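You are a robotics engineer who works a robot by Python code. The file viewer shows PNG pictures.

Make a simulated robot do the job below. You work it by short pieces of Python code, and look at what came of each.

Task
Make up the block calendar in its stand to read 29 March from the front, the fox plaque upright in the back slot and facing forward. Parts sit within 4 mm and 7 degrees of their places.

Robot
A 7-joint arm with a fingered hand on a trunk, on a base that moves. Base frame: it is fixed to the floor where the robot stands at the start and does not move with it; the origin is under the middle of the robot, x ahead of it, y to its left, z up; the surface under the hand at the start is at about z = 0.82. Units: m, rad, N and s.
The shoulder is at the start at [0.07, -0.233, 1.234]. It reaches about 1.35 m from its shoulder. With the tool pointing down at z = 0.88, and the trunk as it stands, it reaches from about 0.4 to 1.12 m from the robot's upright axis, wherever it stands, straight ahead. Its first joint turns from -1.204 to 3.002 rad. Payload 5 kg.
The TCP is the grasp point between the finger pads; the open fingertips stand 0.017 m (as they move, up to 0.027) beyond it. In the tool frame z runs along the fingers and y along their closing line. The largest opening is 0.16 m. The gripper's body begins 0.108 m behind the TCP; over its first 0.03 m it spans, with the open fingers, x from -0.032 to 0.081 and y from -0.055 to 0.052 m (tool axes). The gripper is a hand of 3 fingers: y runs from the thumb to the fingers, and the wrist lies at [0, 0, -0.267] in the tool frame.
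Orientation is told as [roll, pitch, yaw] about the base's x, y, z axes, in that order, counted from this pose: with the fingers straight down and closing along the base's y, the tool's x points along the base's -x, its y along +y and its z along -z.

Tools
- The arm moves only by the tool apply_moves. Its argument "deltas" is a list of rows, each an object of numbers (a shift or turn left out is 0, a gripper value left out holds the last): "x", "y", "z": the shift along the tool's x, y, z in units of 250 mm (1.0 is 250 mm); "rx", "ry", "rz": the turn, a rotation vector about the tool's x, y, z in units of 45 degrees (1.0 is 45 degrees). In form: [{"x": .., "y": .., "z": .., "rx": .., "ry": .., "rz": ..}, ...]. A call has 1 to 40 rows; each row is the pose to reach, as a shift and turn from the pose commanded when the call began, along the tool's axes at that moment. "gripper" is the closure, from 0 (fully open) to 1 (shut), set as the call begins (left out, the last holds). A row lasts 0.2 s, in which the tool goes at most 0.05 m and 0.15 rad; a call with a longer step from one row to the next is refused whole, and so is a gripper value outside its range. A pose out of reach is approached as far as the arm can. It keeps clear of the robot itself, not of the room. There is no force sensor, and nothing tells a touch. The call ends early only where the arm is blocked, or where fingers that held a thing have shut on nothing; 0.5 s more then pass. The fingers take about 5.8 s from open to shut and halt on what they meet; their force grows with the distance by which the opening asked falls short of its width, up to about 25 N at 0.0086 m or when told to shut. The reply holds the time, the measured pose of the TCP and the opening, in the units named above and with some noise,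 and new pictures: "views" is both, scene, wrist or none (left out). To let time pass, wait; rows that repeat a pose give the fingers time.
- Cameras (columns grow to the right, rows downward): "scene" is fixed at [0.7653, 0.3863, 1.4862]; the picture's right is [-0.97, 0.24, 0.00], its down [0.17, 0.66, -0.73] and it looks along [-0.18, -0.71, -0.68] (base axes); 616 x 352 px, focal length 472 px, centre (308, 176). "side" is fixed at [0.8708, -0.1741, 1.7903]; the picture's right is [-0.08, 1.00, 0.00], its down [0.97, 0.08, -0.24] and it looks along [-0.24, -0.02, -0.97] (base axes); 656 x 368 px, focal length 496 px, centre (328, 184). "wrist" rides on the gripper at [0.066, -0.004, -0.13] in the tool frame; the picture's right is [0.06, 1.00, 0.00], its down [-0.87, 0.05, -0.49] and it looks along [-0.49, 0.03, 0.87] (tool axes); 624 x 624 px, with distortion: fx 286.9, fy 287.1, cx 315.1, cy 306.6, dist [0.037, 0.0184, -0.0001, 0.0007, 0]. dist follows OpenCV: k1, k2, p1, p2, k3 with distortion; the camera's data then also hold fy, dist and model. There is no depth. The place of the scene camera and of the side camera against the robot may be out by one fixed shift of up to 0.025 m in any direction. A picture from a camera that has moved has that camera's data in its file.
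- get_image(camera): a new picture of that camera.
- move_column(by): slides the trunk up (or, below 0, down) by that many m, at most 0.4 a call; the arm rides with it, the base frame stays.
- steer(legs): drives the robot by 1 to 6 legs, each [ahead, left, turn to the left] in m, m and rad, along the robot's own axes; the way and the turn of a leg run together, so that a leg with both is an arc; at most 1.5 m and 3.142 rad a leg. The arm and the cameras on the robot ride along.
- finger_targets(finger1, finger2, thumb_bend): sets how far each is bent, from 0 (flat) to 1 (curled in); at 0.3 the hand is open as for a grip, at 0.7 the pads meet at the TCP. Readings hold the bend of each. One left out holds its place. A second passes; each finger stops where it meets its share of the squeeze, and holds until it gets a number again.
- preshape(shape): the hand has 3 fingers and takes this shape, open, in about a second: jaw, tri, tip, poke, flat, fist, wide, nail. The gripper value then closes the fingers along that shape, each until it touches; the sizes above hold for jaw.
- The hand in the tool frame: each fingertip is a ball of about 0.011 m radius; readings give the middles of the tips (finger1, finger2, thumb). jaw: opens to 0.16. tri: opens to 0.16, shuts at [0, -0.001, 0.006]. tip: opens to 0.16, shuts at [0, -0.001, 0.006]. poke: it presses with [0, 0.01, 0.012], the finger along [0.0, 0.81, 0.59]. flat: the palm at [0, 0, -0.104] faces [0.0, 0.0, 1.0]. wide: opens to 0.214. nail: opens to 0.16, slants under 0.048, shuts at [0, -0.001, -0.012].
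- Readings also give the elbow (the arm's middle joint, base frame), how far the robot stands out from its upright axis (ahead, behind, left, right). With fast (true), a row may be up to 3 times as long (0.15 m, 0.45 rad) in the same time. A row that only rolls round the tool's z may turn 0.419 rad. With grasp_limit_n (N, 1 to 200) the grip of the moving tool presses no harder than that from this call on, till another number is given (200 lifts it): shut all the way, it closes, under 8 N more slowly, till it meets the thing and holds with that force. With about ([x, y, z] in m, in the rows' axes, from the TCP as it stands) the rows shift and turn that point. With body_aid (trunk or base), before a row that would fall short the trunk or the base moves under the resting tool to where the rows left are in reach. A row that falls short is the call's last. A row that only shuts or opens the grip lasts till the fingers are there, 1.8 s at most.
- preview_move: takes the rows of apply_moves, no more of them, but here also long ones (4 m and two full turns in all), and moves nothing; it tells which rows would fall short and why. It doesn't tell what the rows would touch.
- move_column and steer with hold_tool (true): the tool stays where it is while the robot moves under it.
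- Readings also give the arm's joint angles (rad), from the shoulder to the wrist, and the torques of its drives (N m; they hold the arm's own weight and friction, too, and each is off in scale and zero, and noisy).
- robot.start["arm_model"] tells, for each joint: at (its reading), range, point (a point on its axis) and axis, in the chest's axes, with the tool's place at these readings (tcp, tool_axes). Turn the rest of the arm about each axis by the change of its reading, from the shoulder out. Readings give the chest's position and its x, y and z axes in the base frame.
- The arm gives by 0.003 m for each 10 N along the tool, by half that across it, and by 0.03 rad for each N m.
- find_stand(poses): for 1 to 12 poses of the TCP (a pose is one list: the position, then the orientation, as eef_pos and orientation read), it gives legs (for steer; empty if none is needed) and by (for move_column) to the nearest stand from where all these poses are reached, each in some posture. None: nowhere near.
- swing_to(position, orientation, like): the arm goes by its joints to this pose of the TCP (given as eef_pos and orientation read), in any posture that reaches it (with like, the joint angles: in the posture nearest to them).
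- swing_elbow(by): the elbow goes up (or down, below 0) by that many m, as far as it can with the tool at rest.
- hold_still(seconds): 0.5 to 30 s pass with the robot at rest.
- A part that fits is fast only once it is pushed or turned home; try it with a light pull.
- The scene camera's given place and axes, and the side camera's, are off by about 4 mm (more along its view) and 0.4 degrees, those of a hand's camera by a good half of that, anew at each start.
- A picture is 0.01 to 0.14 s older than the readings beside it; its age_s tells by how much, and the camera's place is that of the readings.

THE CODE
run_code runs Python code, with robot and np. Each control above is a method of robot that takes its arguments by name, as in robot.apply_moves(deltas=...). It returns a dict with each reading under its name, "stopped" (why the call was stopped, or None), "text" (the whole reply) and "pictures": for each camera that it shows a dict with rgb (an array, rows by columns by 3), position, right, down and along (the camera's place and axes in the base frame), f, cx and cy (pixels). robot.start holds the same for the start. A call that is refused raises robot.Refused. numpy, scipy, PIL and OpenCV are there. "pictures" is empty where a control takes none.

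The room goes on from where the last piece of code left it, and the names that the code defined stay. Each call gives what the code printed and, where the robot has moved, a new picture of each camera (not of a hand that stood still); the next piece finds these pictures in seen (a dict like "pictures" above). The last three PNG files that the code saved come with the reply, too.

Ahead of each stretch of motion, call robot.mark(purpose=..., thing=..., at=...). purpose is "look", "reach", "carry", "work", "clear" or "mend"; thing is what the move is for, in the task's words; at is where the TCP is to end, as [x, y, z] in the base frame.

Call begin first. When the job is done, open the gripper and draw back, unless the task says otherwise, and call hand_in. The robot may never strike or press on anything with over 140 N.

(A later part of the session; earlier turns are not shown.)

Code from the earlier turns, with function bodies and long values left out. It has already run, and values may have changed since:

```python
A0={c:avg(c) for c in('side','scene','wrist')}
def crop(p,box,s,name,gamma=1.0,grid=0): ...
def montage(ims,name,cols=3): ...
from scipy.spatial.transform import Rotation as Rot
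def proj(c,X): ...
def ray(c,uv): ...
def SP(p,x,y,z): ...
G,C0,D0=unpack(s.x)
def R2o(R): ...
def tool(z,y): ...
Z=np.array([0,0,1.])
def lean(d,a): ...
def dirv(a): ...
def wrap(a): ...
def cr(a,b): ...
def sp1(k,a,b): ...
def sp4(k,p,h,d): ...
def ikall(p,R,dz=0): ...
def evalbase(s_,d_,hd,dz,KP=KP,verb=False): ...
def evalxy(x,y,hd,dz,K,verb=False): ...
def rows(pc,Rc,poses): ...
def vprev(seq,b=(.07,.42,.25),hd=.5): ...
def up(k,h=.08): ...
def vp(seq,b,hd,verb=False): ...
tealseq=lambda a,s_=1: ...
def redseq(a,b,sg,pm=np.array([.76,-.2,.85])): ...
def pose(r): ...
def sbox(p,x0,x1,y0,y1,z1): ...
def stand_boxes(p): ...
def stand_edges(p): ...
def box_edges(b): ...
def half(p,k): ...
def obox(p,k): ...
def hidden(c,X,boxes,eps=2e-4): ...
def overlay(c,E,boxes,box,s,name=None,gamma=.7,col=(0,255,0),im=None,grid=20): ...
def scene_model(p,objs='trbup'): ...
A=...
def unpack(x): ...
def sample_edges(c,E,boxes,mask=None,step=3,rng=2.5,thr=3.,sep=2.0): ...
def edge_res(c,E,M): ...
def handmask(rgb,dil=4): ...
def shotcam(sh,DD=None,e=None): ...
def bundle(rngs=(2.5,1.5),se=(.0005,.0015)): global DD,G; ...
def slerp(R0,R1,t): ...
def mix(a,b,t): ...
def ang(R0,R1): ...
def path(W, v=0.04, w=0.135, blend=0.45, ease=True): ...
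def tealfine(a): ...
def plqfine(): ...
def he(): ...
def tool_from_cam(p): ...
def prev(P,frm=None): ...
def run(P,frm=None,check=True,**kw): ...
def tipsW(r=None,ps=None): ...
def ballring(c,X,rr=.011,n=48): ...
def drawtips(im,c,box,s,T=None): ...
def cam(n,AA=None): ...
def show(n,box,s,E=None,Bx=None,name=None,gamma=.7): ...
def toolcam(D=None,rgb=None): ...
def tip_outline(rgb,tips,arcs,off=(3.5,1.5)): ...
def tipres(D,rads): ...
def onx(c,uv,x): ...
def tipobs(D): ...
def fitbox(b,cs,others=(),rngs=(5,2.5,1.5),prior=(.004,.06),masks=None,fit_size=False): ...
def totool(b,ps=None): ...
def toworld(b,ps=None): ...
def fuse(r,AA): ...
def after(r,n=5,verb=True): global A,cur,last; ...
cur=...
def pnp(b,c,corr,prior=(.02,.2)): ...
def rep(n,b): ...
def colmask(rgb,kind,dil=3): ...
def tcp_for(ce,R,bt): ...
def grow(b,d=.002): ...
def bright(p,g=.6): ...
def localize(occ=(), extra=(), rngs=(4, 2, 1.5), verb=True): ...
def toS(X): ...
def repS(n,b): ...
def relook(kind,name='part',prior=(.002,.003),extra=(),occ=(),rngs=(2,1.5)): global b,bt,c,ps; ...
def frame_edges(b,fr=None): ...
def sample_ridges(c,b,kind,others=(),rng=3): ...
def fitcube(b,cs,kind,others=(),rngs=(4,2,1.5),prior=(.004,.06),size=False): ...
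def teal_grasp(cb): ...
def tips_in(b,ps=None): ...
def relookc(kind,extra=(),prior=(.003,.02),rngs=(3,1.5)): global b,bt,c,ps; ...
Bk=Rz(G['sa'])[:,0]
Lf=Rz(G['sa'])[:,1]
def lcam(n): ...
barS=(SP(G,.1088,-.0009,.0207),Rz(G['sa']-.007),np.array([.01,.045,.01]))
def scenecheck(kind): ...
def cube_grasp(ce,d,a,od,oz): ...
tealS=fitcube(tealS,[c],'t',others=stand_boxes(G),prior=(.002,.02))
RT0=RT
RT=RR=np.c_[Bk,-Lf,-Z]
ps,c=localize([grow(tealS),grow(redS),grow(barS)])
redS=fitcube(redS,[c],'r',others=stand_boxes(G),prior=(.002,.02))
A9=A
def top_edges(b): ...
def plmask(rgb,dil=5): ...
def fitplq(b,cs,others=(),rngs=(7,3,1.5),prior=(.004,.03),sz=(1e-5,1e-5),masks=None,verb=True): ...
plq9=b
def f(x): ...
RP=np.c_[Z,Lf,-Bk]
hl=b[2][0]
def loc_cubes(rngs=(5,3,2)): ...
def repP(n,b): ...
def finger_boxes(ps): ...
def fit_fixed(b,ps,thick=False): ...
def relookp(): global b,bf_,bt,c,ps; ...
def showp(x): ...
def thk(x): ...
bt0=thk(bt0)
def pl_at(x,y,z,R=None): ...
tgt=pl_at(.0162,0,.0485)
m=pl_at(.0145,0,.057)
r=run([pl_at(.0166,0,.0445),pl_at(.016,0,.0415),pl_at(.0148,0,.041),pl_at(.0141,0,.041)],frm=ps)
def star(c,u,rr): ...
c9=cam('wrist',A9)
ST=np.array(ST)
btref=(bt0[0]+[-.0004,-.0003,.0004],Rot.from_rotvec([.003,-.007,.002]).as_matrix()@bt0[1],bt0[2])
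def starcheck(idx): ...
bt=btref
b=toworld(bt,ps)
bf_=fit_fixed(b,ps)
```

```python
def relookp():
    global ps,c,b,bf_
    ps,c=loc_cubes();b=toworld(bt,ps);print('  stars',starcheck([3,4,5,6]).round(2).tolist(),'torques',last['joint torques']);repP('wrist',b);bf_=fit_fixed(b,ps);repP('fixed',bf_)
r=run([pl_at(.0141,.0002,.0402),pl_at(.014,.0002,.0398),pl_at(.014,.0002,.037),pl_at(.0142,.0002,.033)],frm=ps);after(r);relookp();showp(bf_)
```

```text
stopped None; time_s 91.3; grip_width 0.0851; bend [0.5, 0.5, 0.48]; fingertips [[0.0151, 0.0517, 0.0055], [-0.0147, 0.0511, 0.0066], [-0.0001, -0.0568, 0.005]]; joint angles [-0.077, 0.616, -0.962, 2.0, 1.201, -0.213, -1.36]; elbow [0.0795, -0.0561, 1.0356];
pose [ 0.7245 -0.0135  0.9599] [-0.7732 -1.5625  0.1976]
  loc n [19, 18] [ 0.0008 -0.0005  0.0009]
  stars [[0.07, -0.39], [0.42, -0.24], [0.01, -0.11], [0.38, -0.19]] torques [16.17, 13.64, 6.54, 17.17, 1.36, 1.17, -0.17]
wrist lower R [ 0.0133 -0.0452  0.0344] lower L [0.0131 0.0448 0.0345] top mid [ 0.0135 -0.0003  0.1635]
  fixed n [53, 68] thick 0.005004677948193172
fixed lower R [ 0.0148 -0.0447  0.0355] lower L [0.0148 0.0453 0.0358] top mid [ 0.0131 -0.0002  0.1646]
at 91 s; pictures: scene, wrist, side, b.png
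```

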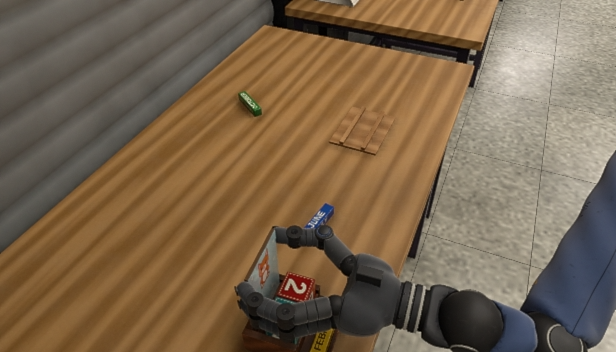

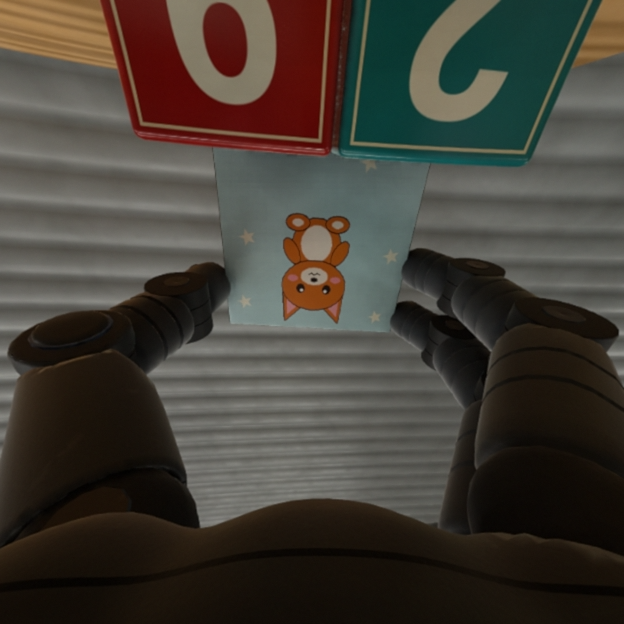

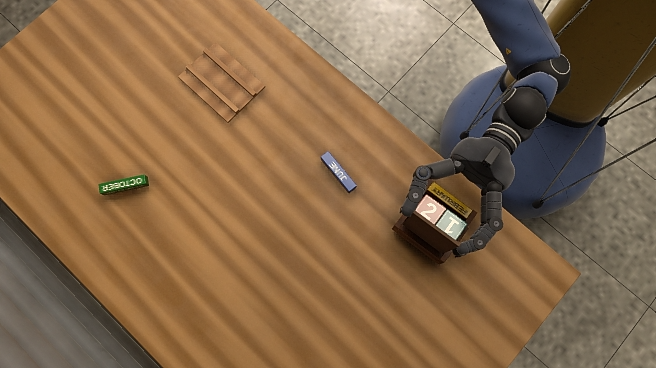

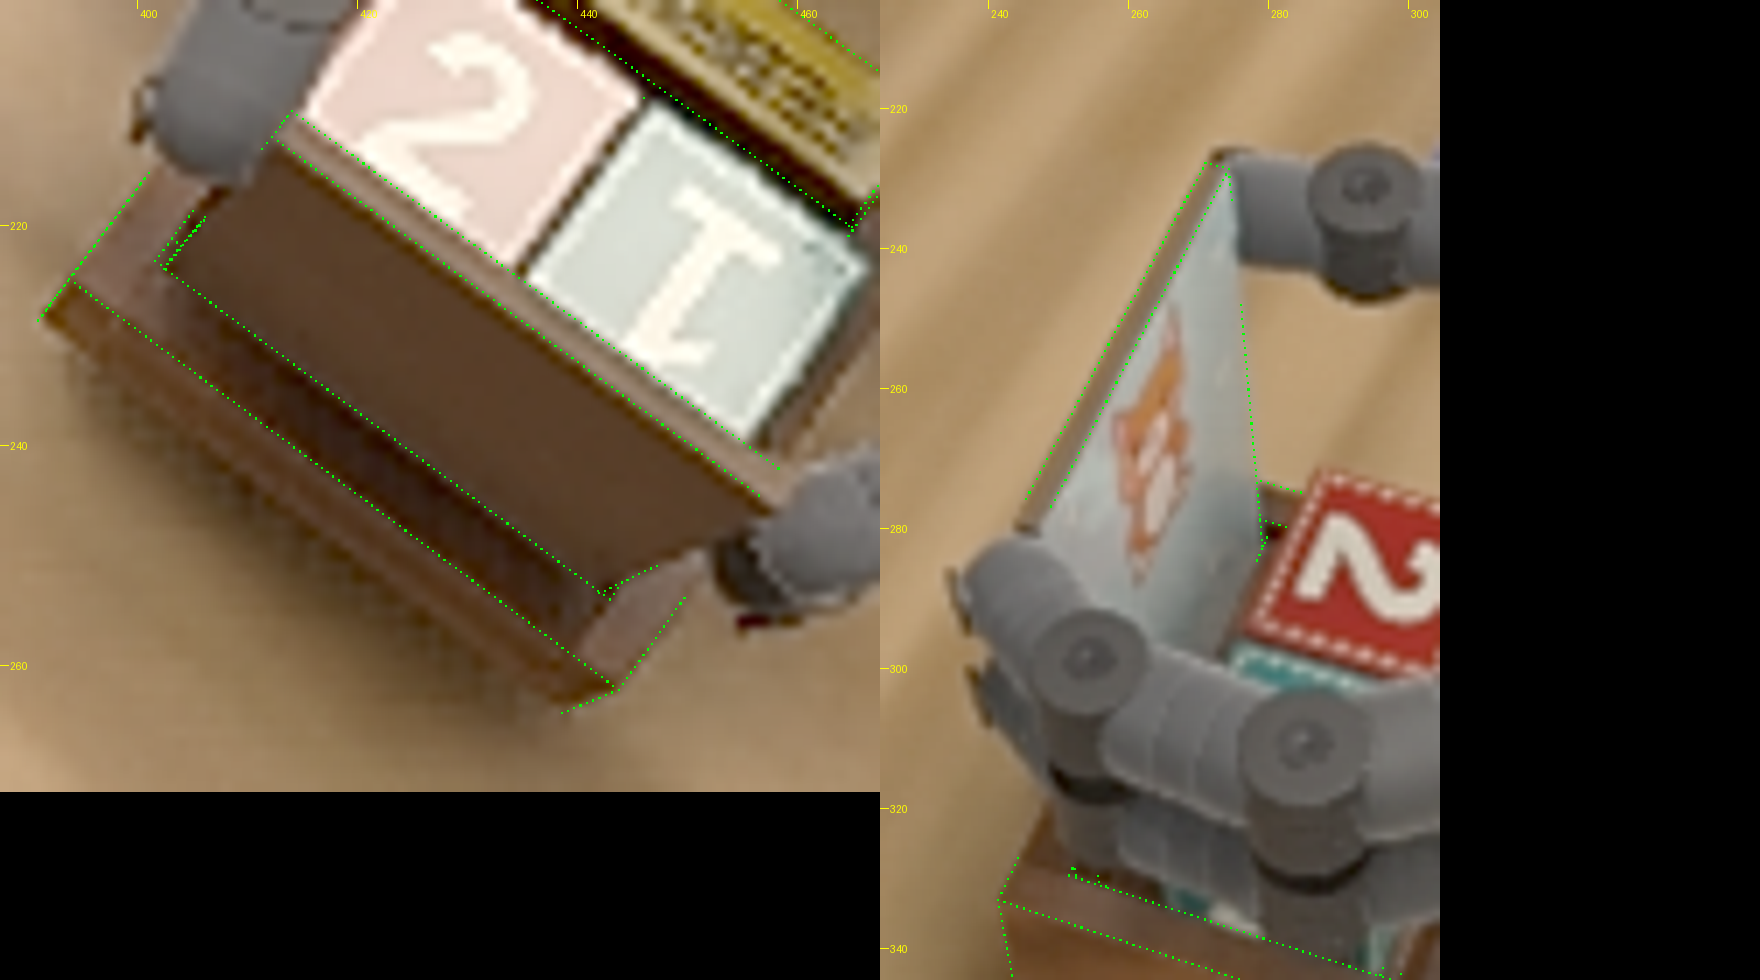

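```python
def lowz(): return toS(b[0]-b[1][:,0]*hl)[2]
for z in(.02,.013,.008):
    z0=lowz();t_=pl_at(.0145,0,z);n=3 if z0-z>.008 else 2
    r=run([mix(ps,t_,t) for t in ((.4,.78,1) if n==3 else (.6,1))],frm=ps);after(r,verb=False);print(z,last['stopped'],last['joint angles'],last['elbow']);relookp()
    if lowz()-z>.002 or np.abs(starcheck([3,4,5,6])).max()>1.5: print('contact');break
showp(bf_)
```

```text
0.02 None [-0.082, 0.607, -0.963, 1.969, 1.197, -0.194, -1.337] [0.0813, -0.0516, 1.0368]
  loc n [27, 26] [ 0.0007 -0.0003  0.0011]
  stars [[0.36, -0.54], [0.52, -0.63], [0.01, -0.12], [0.37, -0.1]] torques [16.45, 13.84, 6.24, 18.09, 1.24, 1.43, -0.15]
wrist lower R [ 0.0146 -0.0447  0.0197] lower L [0.0144 0.0453 0.0198] top mid [0.0147 0.0001 0.1487]
  fixed n [52, 63] thick 0.005004991232845452
fixed lower R [ 0.0153 -0.0444  0.0206] lower L [0.0153 0.0456 0.0208] top mid [0.0146 0.0003 0.1497]
0.013 None [-0.082, 0.606, -0.962, 1.955, 1.194, -0.187, -1.326] [0.0802, -0.0532, 1.0327]
  loc n [27, 27] [ 0.0004 -0.0008  0.0002]
  stars [[0.5, -9.64], [0.41, 0.75], [0.1, 1.13], [0.14, 0.89]] torques [12.47, 15.33, 4.97, 13.36, 0.82, -0.87, -0.07]
wrist lower R [ 0.0136 -0.0456  0.0151] lower L [0.0134 0.0444 0.0152] top mid [ 0.0141 -0.0008  0.1441]
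  fixed n [52, 63] thick 0.005004929156375355
fixed lower R [ 0.0147 -0.0453  0.0167] lower L [0.0146 0.0447 0.017 ] top mid [ 0.0139 -0.0006  0.1458]
contact
at 93 s; pictures: scene, wrist, side, b.png
```

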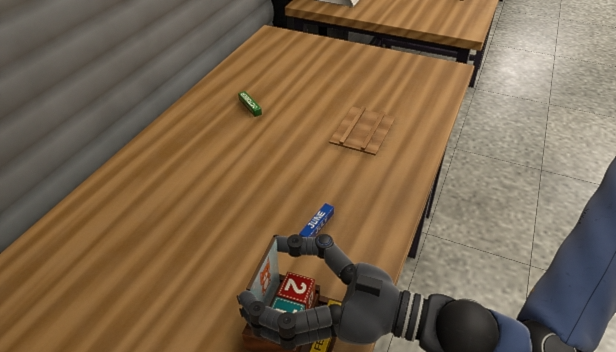

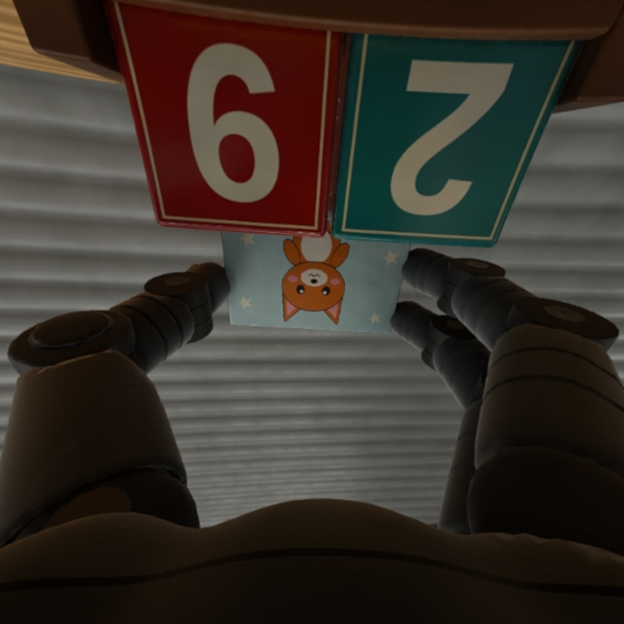

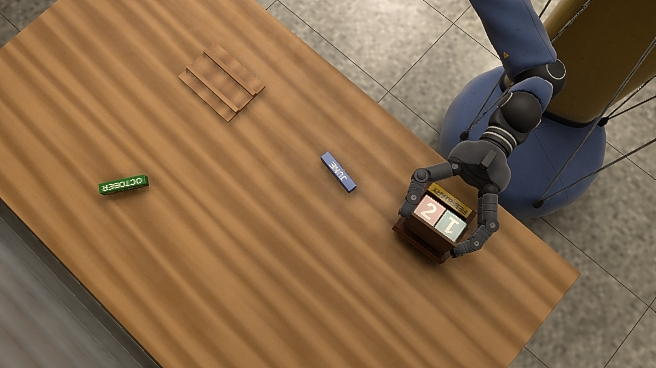

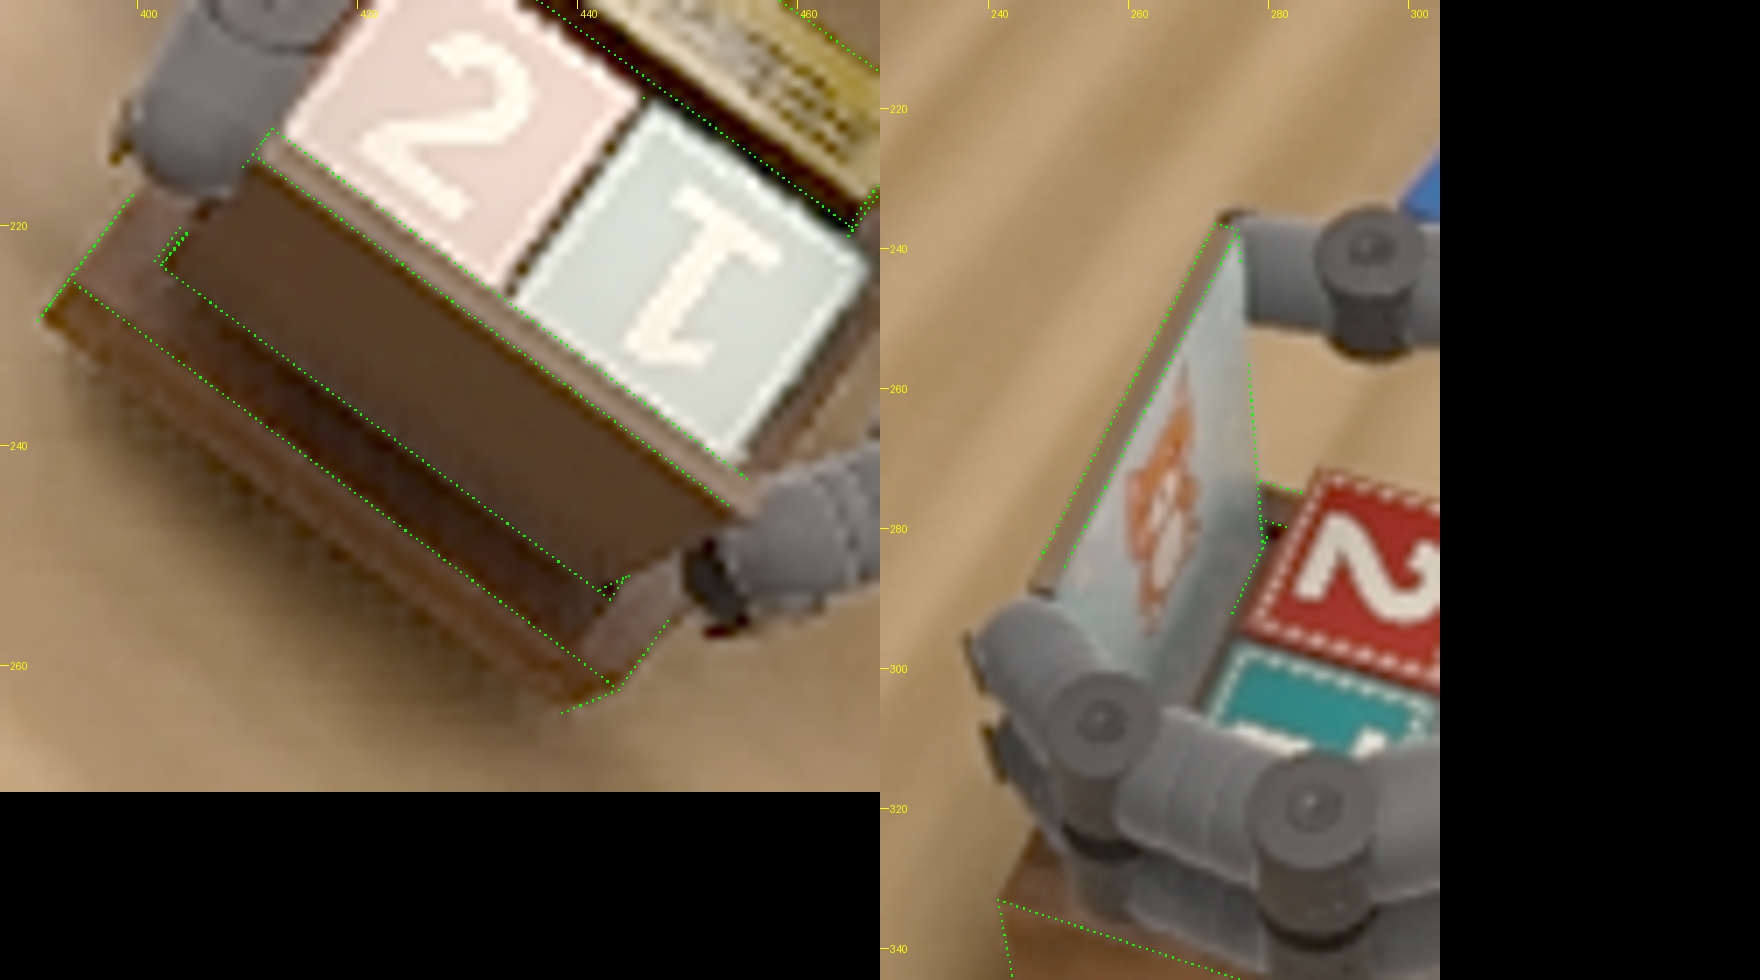

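```python
plqS=bf_
Re=tool(lean(-Bk,65),Lf);end=(ps[0]-Bk*.085+Z*.035,Re)
robot.mark(purpose='clear',thing='fox plaque',at=end[0].round(3).tolist())
s0=up(ps,.003)
P=[up(ps,.002),s0,s0,s0]+path([s0,(s0[0]-Bk*.035+Z*.008,s0[1]),end],v=.025,w=.1)
print(prev(P,ps))
r=run(P,frm=ps,gripper=0.0);after(r,8)
oth=stand_boxes(G)
fb=fit_fixed(plqS,cur);repP('plaque',fb);print('tilt deg',np.degrees(Rot.from_matrix(fb[1]@RP.T).as_rotvec()))
ps,c=localize([grow(tealS),grow(redS),grow(barS),grow(fb)])
for x,k,R_ in((tealS,'t',RT0),(redS,'r',RR)):
    y=fitcube(x,[c,lcam('scene')],k,others=oth+[fb,redS if k=='t' else tealS],rngs=(2,1.5),prior=(.002,.03));print(k,toS(y[0]),np.degrees(Rot.from_matrix(y[1]@R_.T).as_rotvec()))
y=fitbox(barS,[c,lcam('scene'),lcam('side')],others=oth,rngs=(2,1.5),prior=(.002,.05));repS('bar',y)
crop(A['wrist'],(100,0,540,400),2.5,None,.7).rotate(180).save('a.png')
montage([crop(A0['side'],(80,30,490,280),2,None),crop(A['side'],(80,30,490,280),2,None),crop(A0['scene'],(200,80,420,352),2,None),crop(A['scene'],(200,80,420,352),2,None)],'b.png',2)
```

```text
every row is in reach
stopped None; time_s 95.8; grip_width 0.1598; bend [0.3, 0.3, 0.3]; fingertips [[0.0154, 0.0909, 0.0068], [-0.0149, 0.0899, 0.0063], [0.0001, -0.0921, 0.0054]]; joint angles [-0.213, 0.579, -0.862, 2.327, 1.232, -0.672, -1.681]; elbow [0.0273, -0.019, 1.0344];
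pose [0.6532 0.0335 0.9756] [-0.0071 -1.1352 -0.5661]
  fixed n [55, 108] thick 0.005012010179991808
plaque lower R [ 0.015  -0.0452  0.0167] lower L [0.0147 0.0449 0.0169] top mid [ 0.0136 -0.0004  0.1458]
tilt deg [ 0.3932  0.4042 -0.1879]
  localize n 110 shift [-0.0004 -0.0005  0.0001] rot [-0.0001  0.0004 -0.0011]
  cube n [61, 39] rms 0.1 sd [0.0001 0.0001 0.0001 0.0032 0.0031 0.0042] []
t [0.0541 0.0241 0.0534] [-0.0553  0.0484 -0.1778]
  cube n [55, 26] rms 0.13 sd [0.0002 0.0001 0.0001 0.0045 0.0044 0.0048] []
r [ 0.0539 -0.0223  0.0535] [-0.0921 -0.1167  0.0822]
  fit n [53, 7, 31] rms 0.385 sd [0.0002 0.0001 0.0002 0.0067 0.0064 0.0078]
bar in stand [ 0.1092 -0.0008  0.0204] rot [ 0.0005  0.0578 -0.0081]
at 96 s; pictures: scene, wrist, side, a.png, b.png
```

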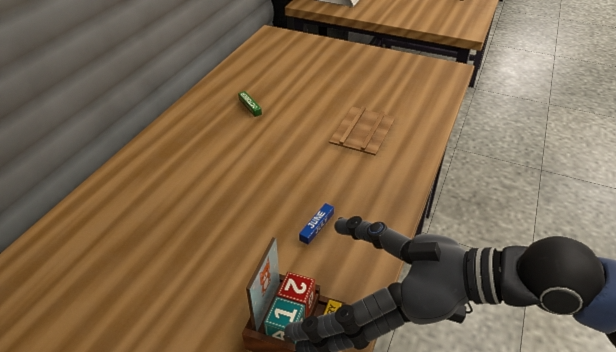

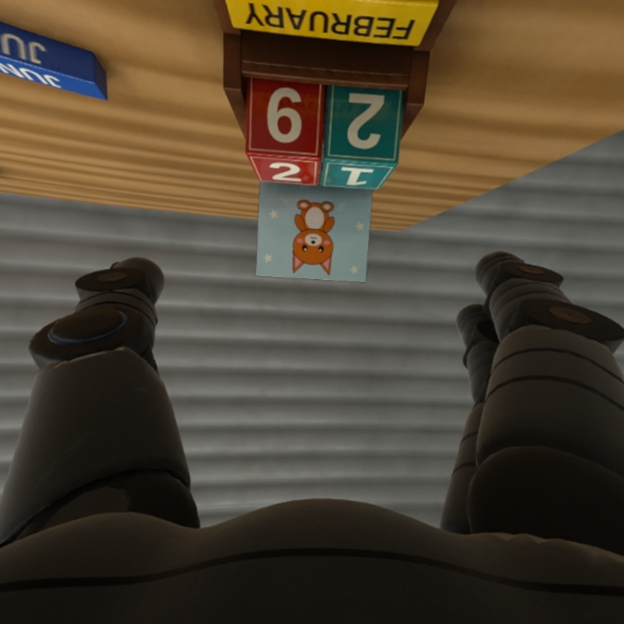

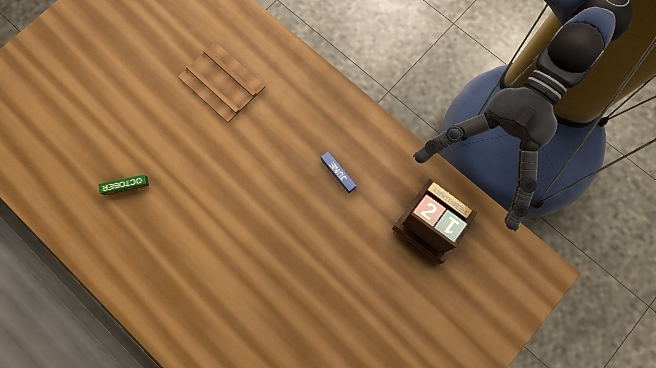

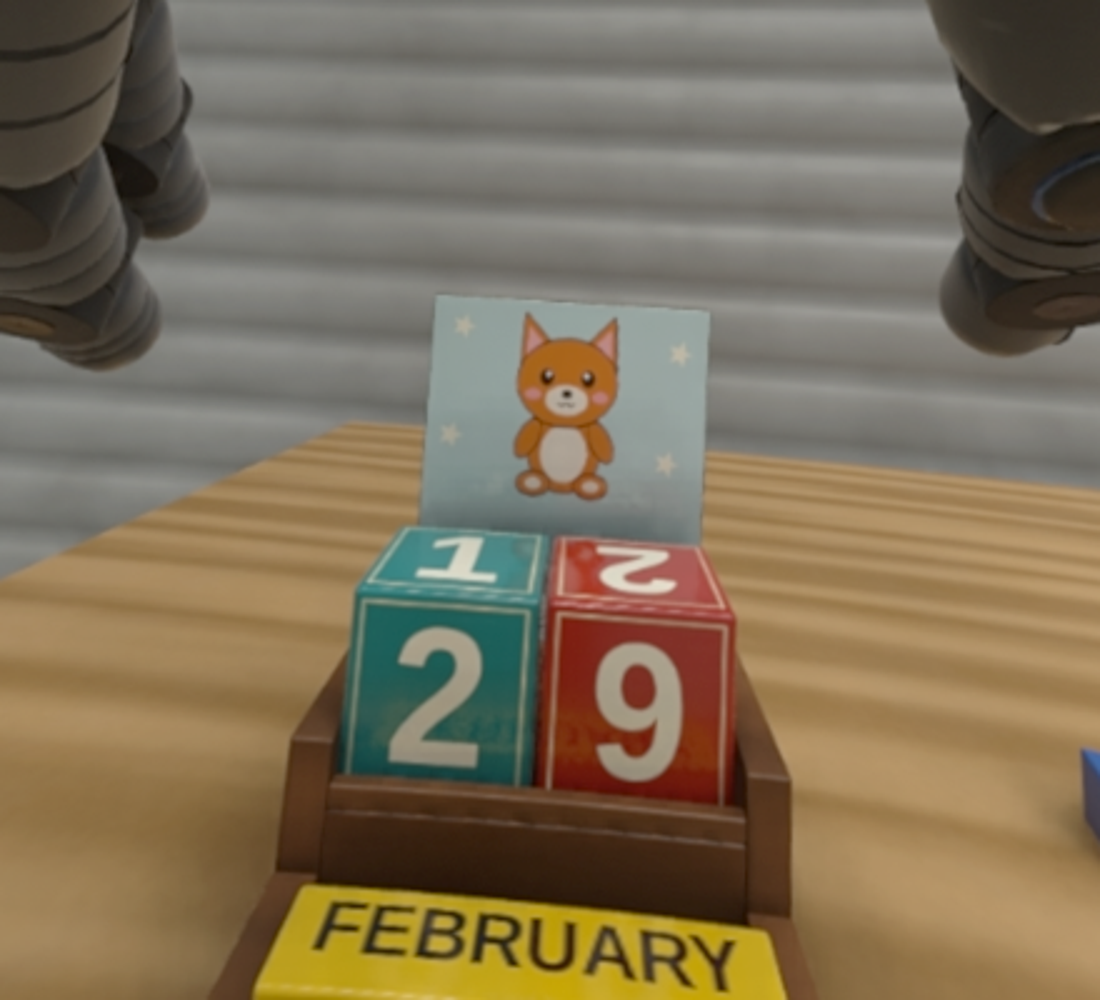

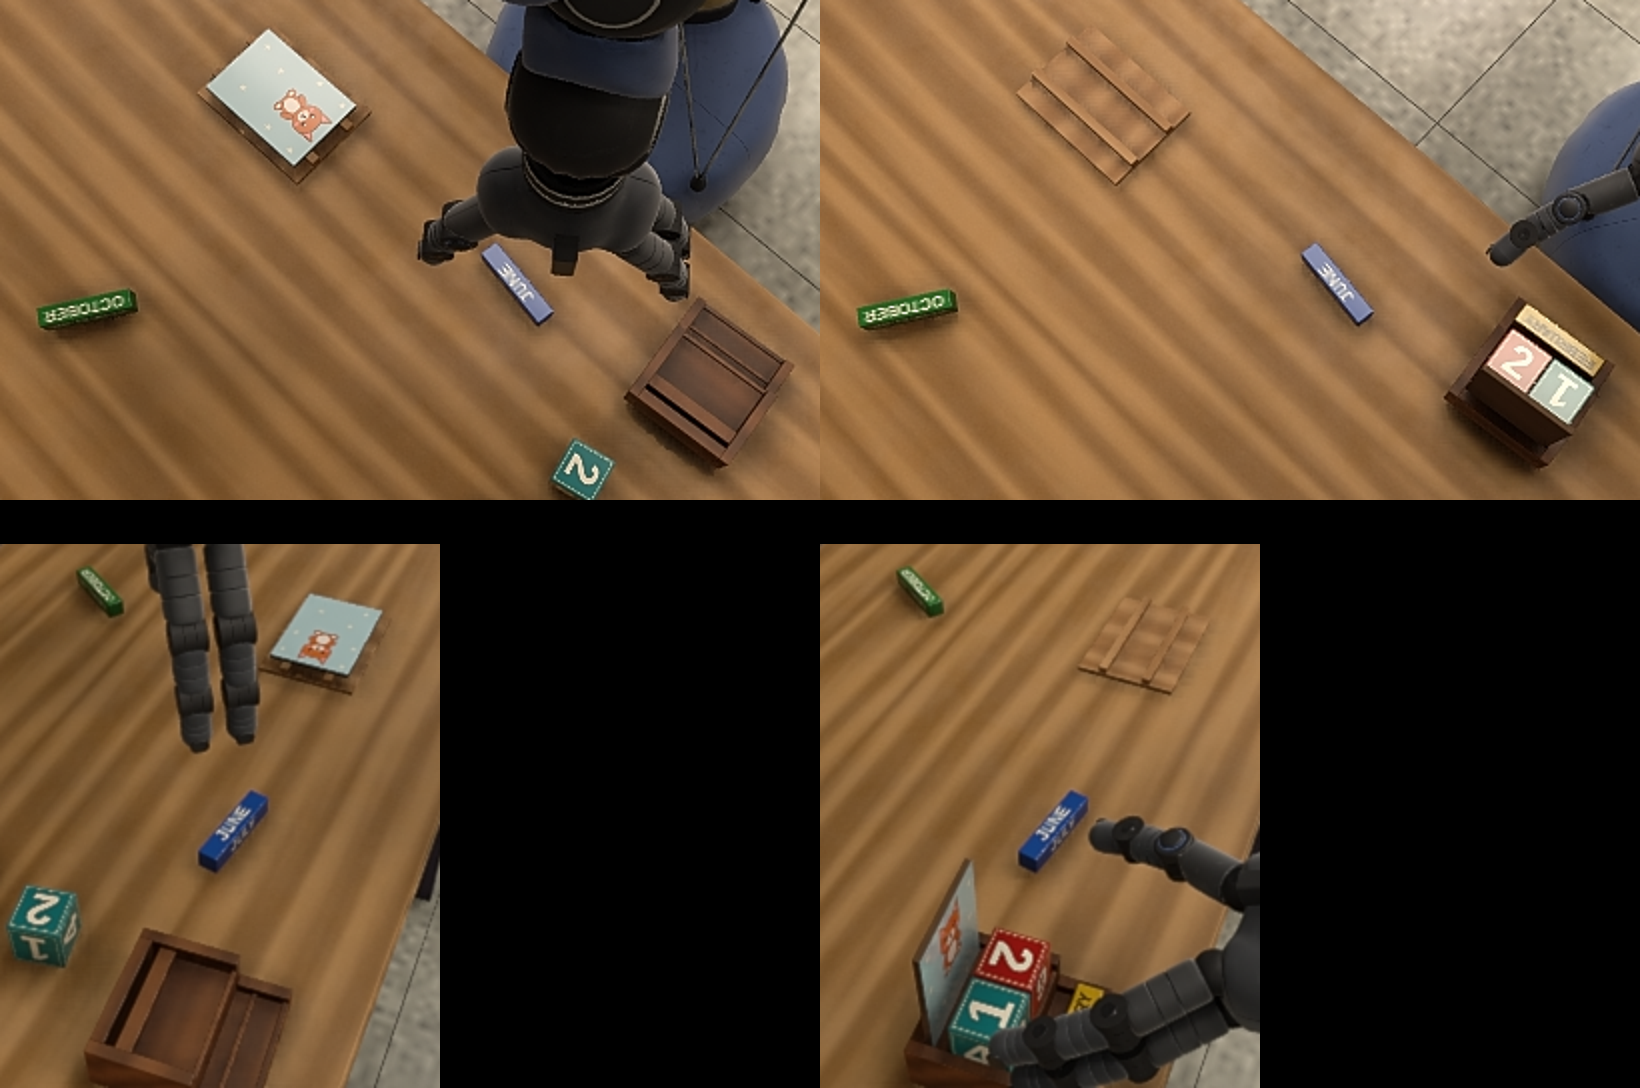

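```python
end=(cur[0]-Bk*.05+Z*.025,tool(lean(-Bk,56),Lf))
P=path([cur,end],v=.025,w=.1);print(prev(P))
robot.mark(purpose='clear',thing='block calendar',at=end[0].round(3).tolist())
r=run(P);after(r,8)
ps,c=localize([grow(tealS),grow(redS),grow(barS),grow(fb)])
y=fitbox((barS[0],barS[1],np.array([.0096,.045,.0096])),[c,lcam('side')],others=oth,rngs=(2,1.5),prior=(.002,.05));repS('bar',y)
fb=fit_fixed(fb,cur);repP('plaque',fb)
crop(A['wrist'],(170,0,470,300),3.5,None,.7).rotate(180).save('a.png')
```

```text
every row is in reach
stopped None; time_s 97.1; grip_width 0.1598; bend [0.3, 0.3, 0.3]; fingertips [[0.015, 0.0911, 0.0071], [-0.0149, 0.0899, 0.0063], [0.0001, -0.0921, 0.0054]]; joint angles [-0.379, 0.346, -0.651, 2.48, 1.211, -0.824, -2.016]; elbow [-0.0114, 0.1232, 1.0046];
pose [0.6101 0.0615 0.9995] [ 0.0065 -0.9703 -0.5865]
  localize n 173 shift [ 0.     -0.      0.0011] rot [-0.0002  0.0005 -0.0008]
  fit n [76, 31] rms 0.413 sd [0.0002 0.0002 0.0002 0.0079 0.0079 0.0089]
bar in stand [ 0.1084 -0.0009  0.0203] rot [ 0.0021 -0.0421 -0.0072]
  fixed n [55, 107] thick 0.005018663689174876
plaque lower R [ 0.0151 -0.0451  0.0168] lower L [0.0148 0.0449 0.017 ] top mid [ 0.0136 -0.0004  0.1458]
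at 97 s; pictures: scene, wrist, side, a.png
```

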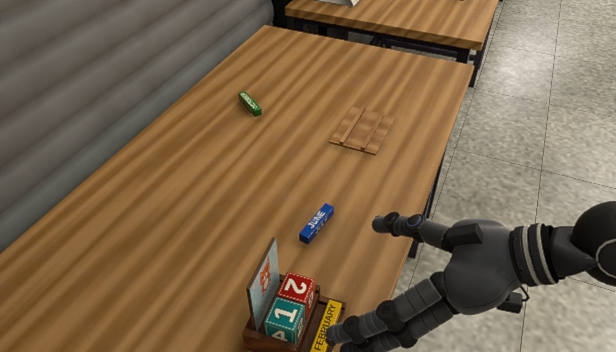

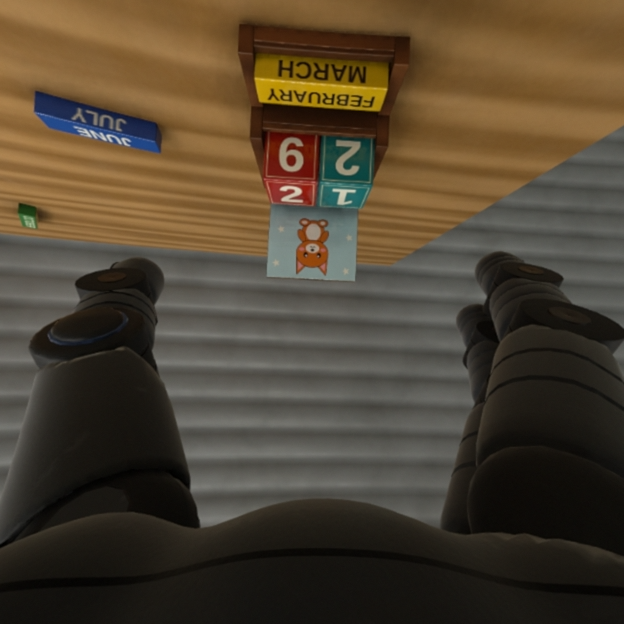

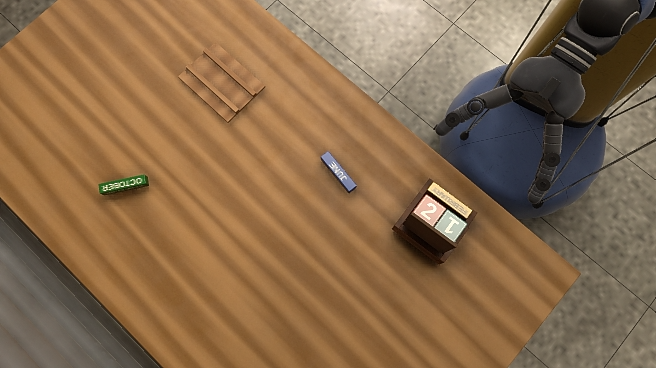

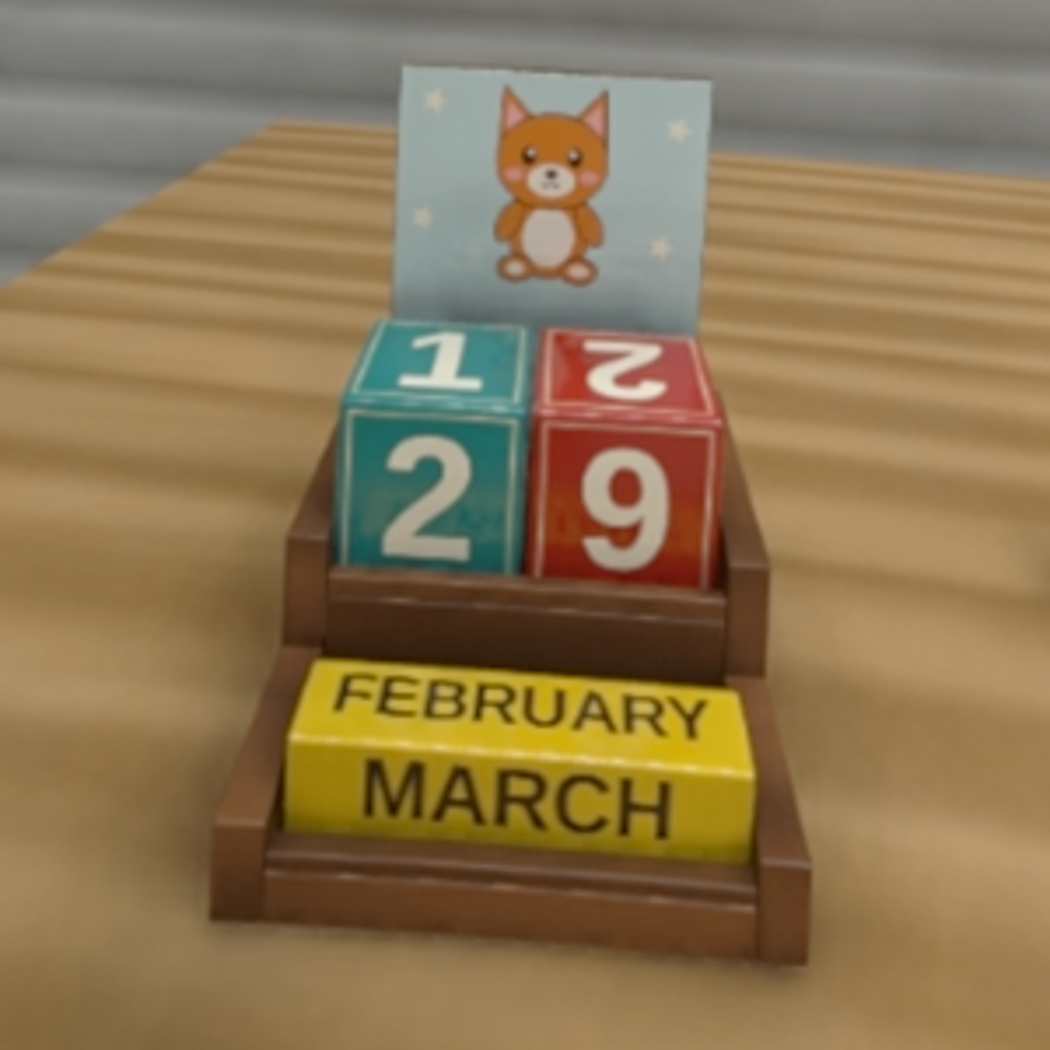

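Request:
hand_in()

```text
Handed in.
```

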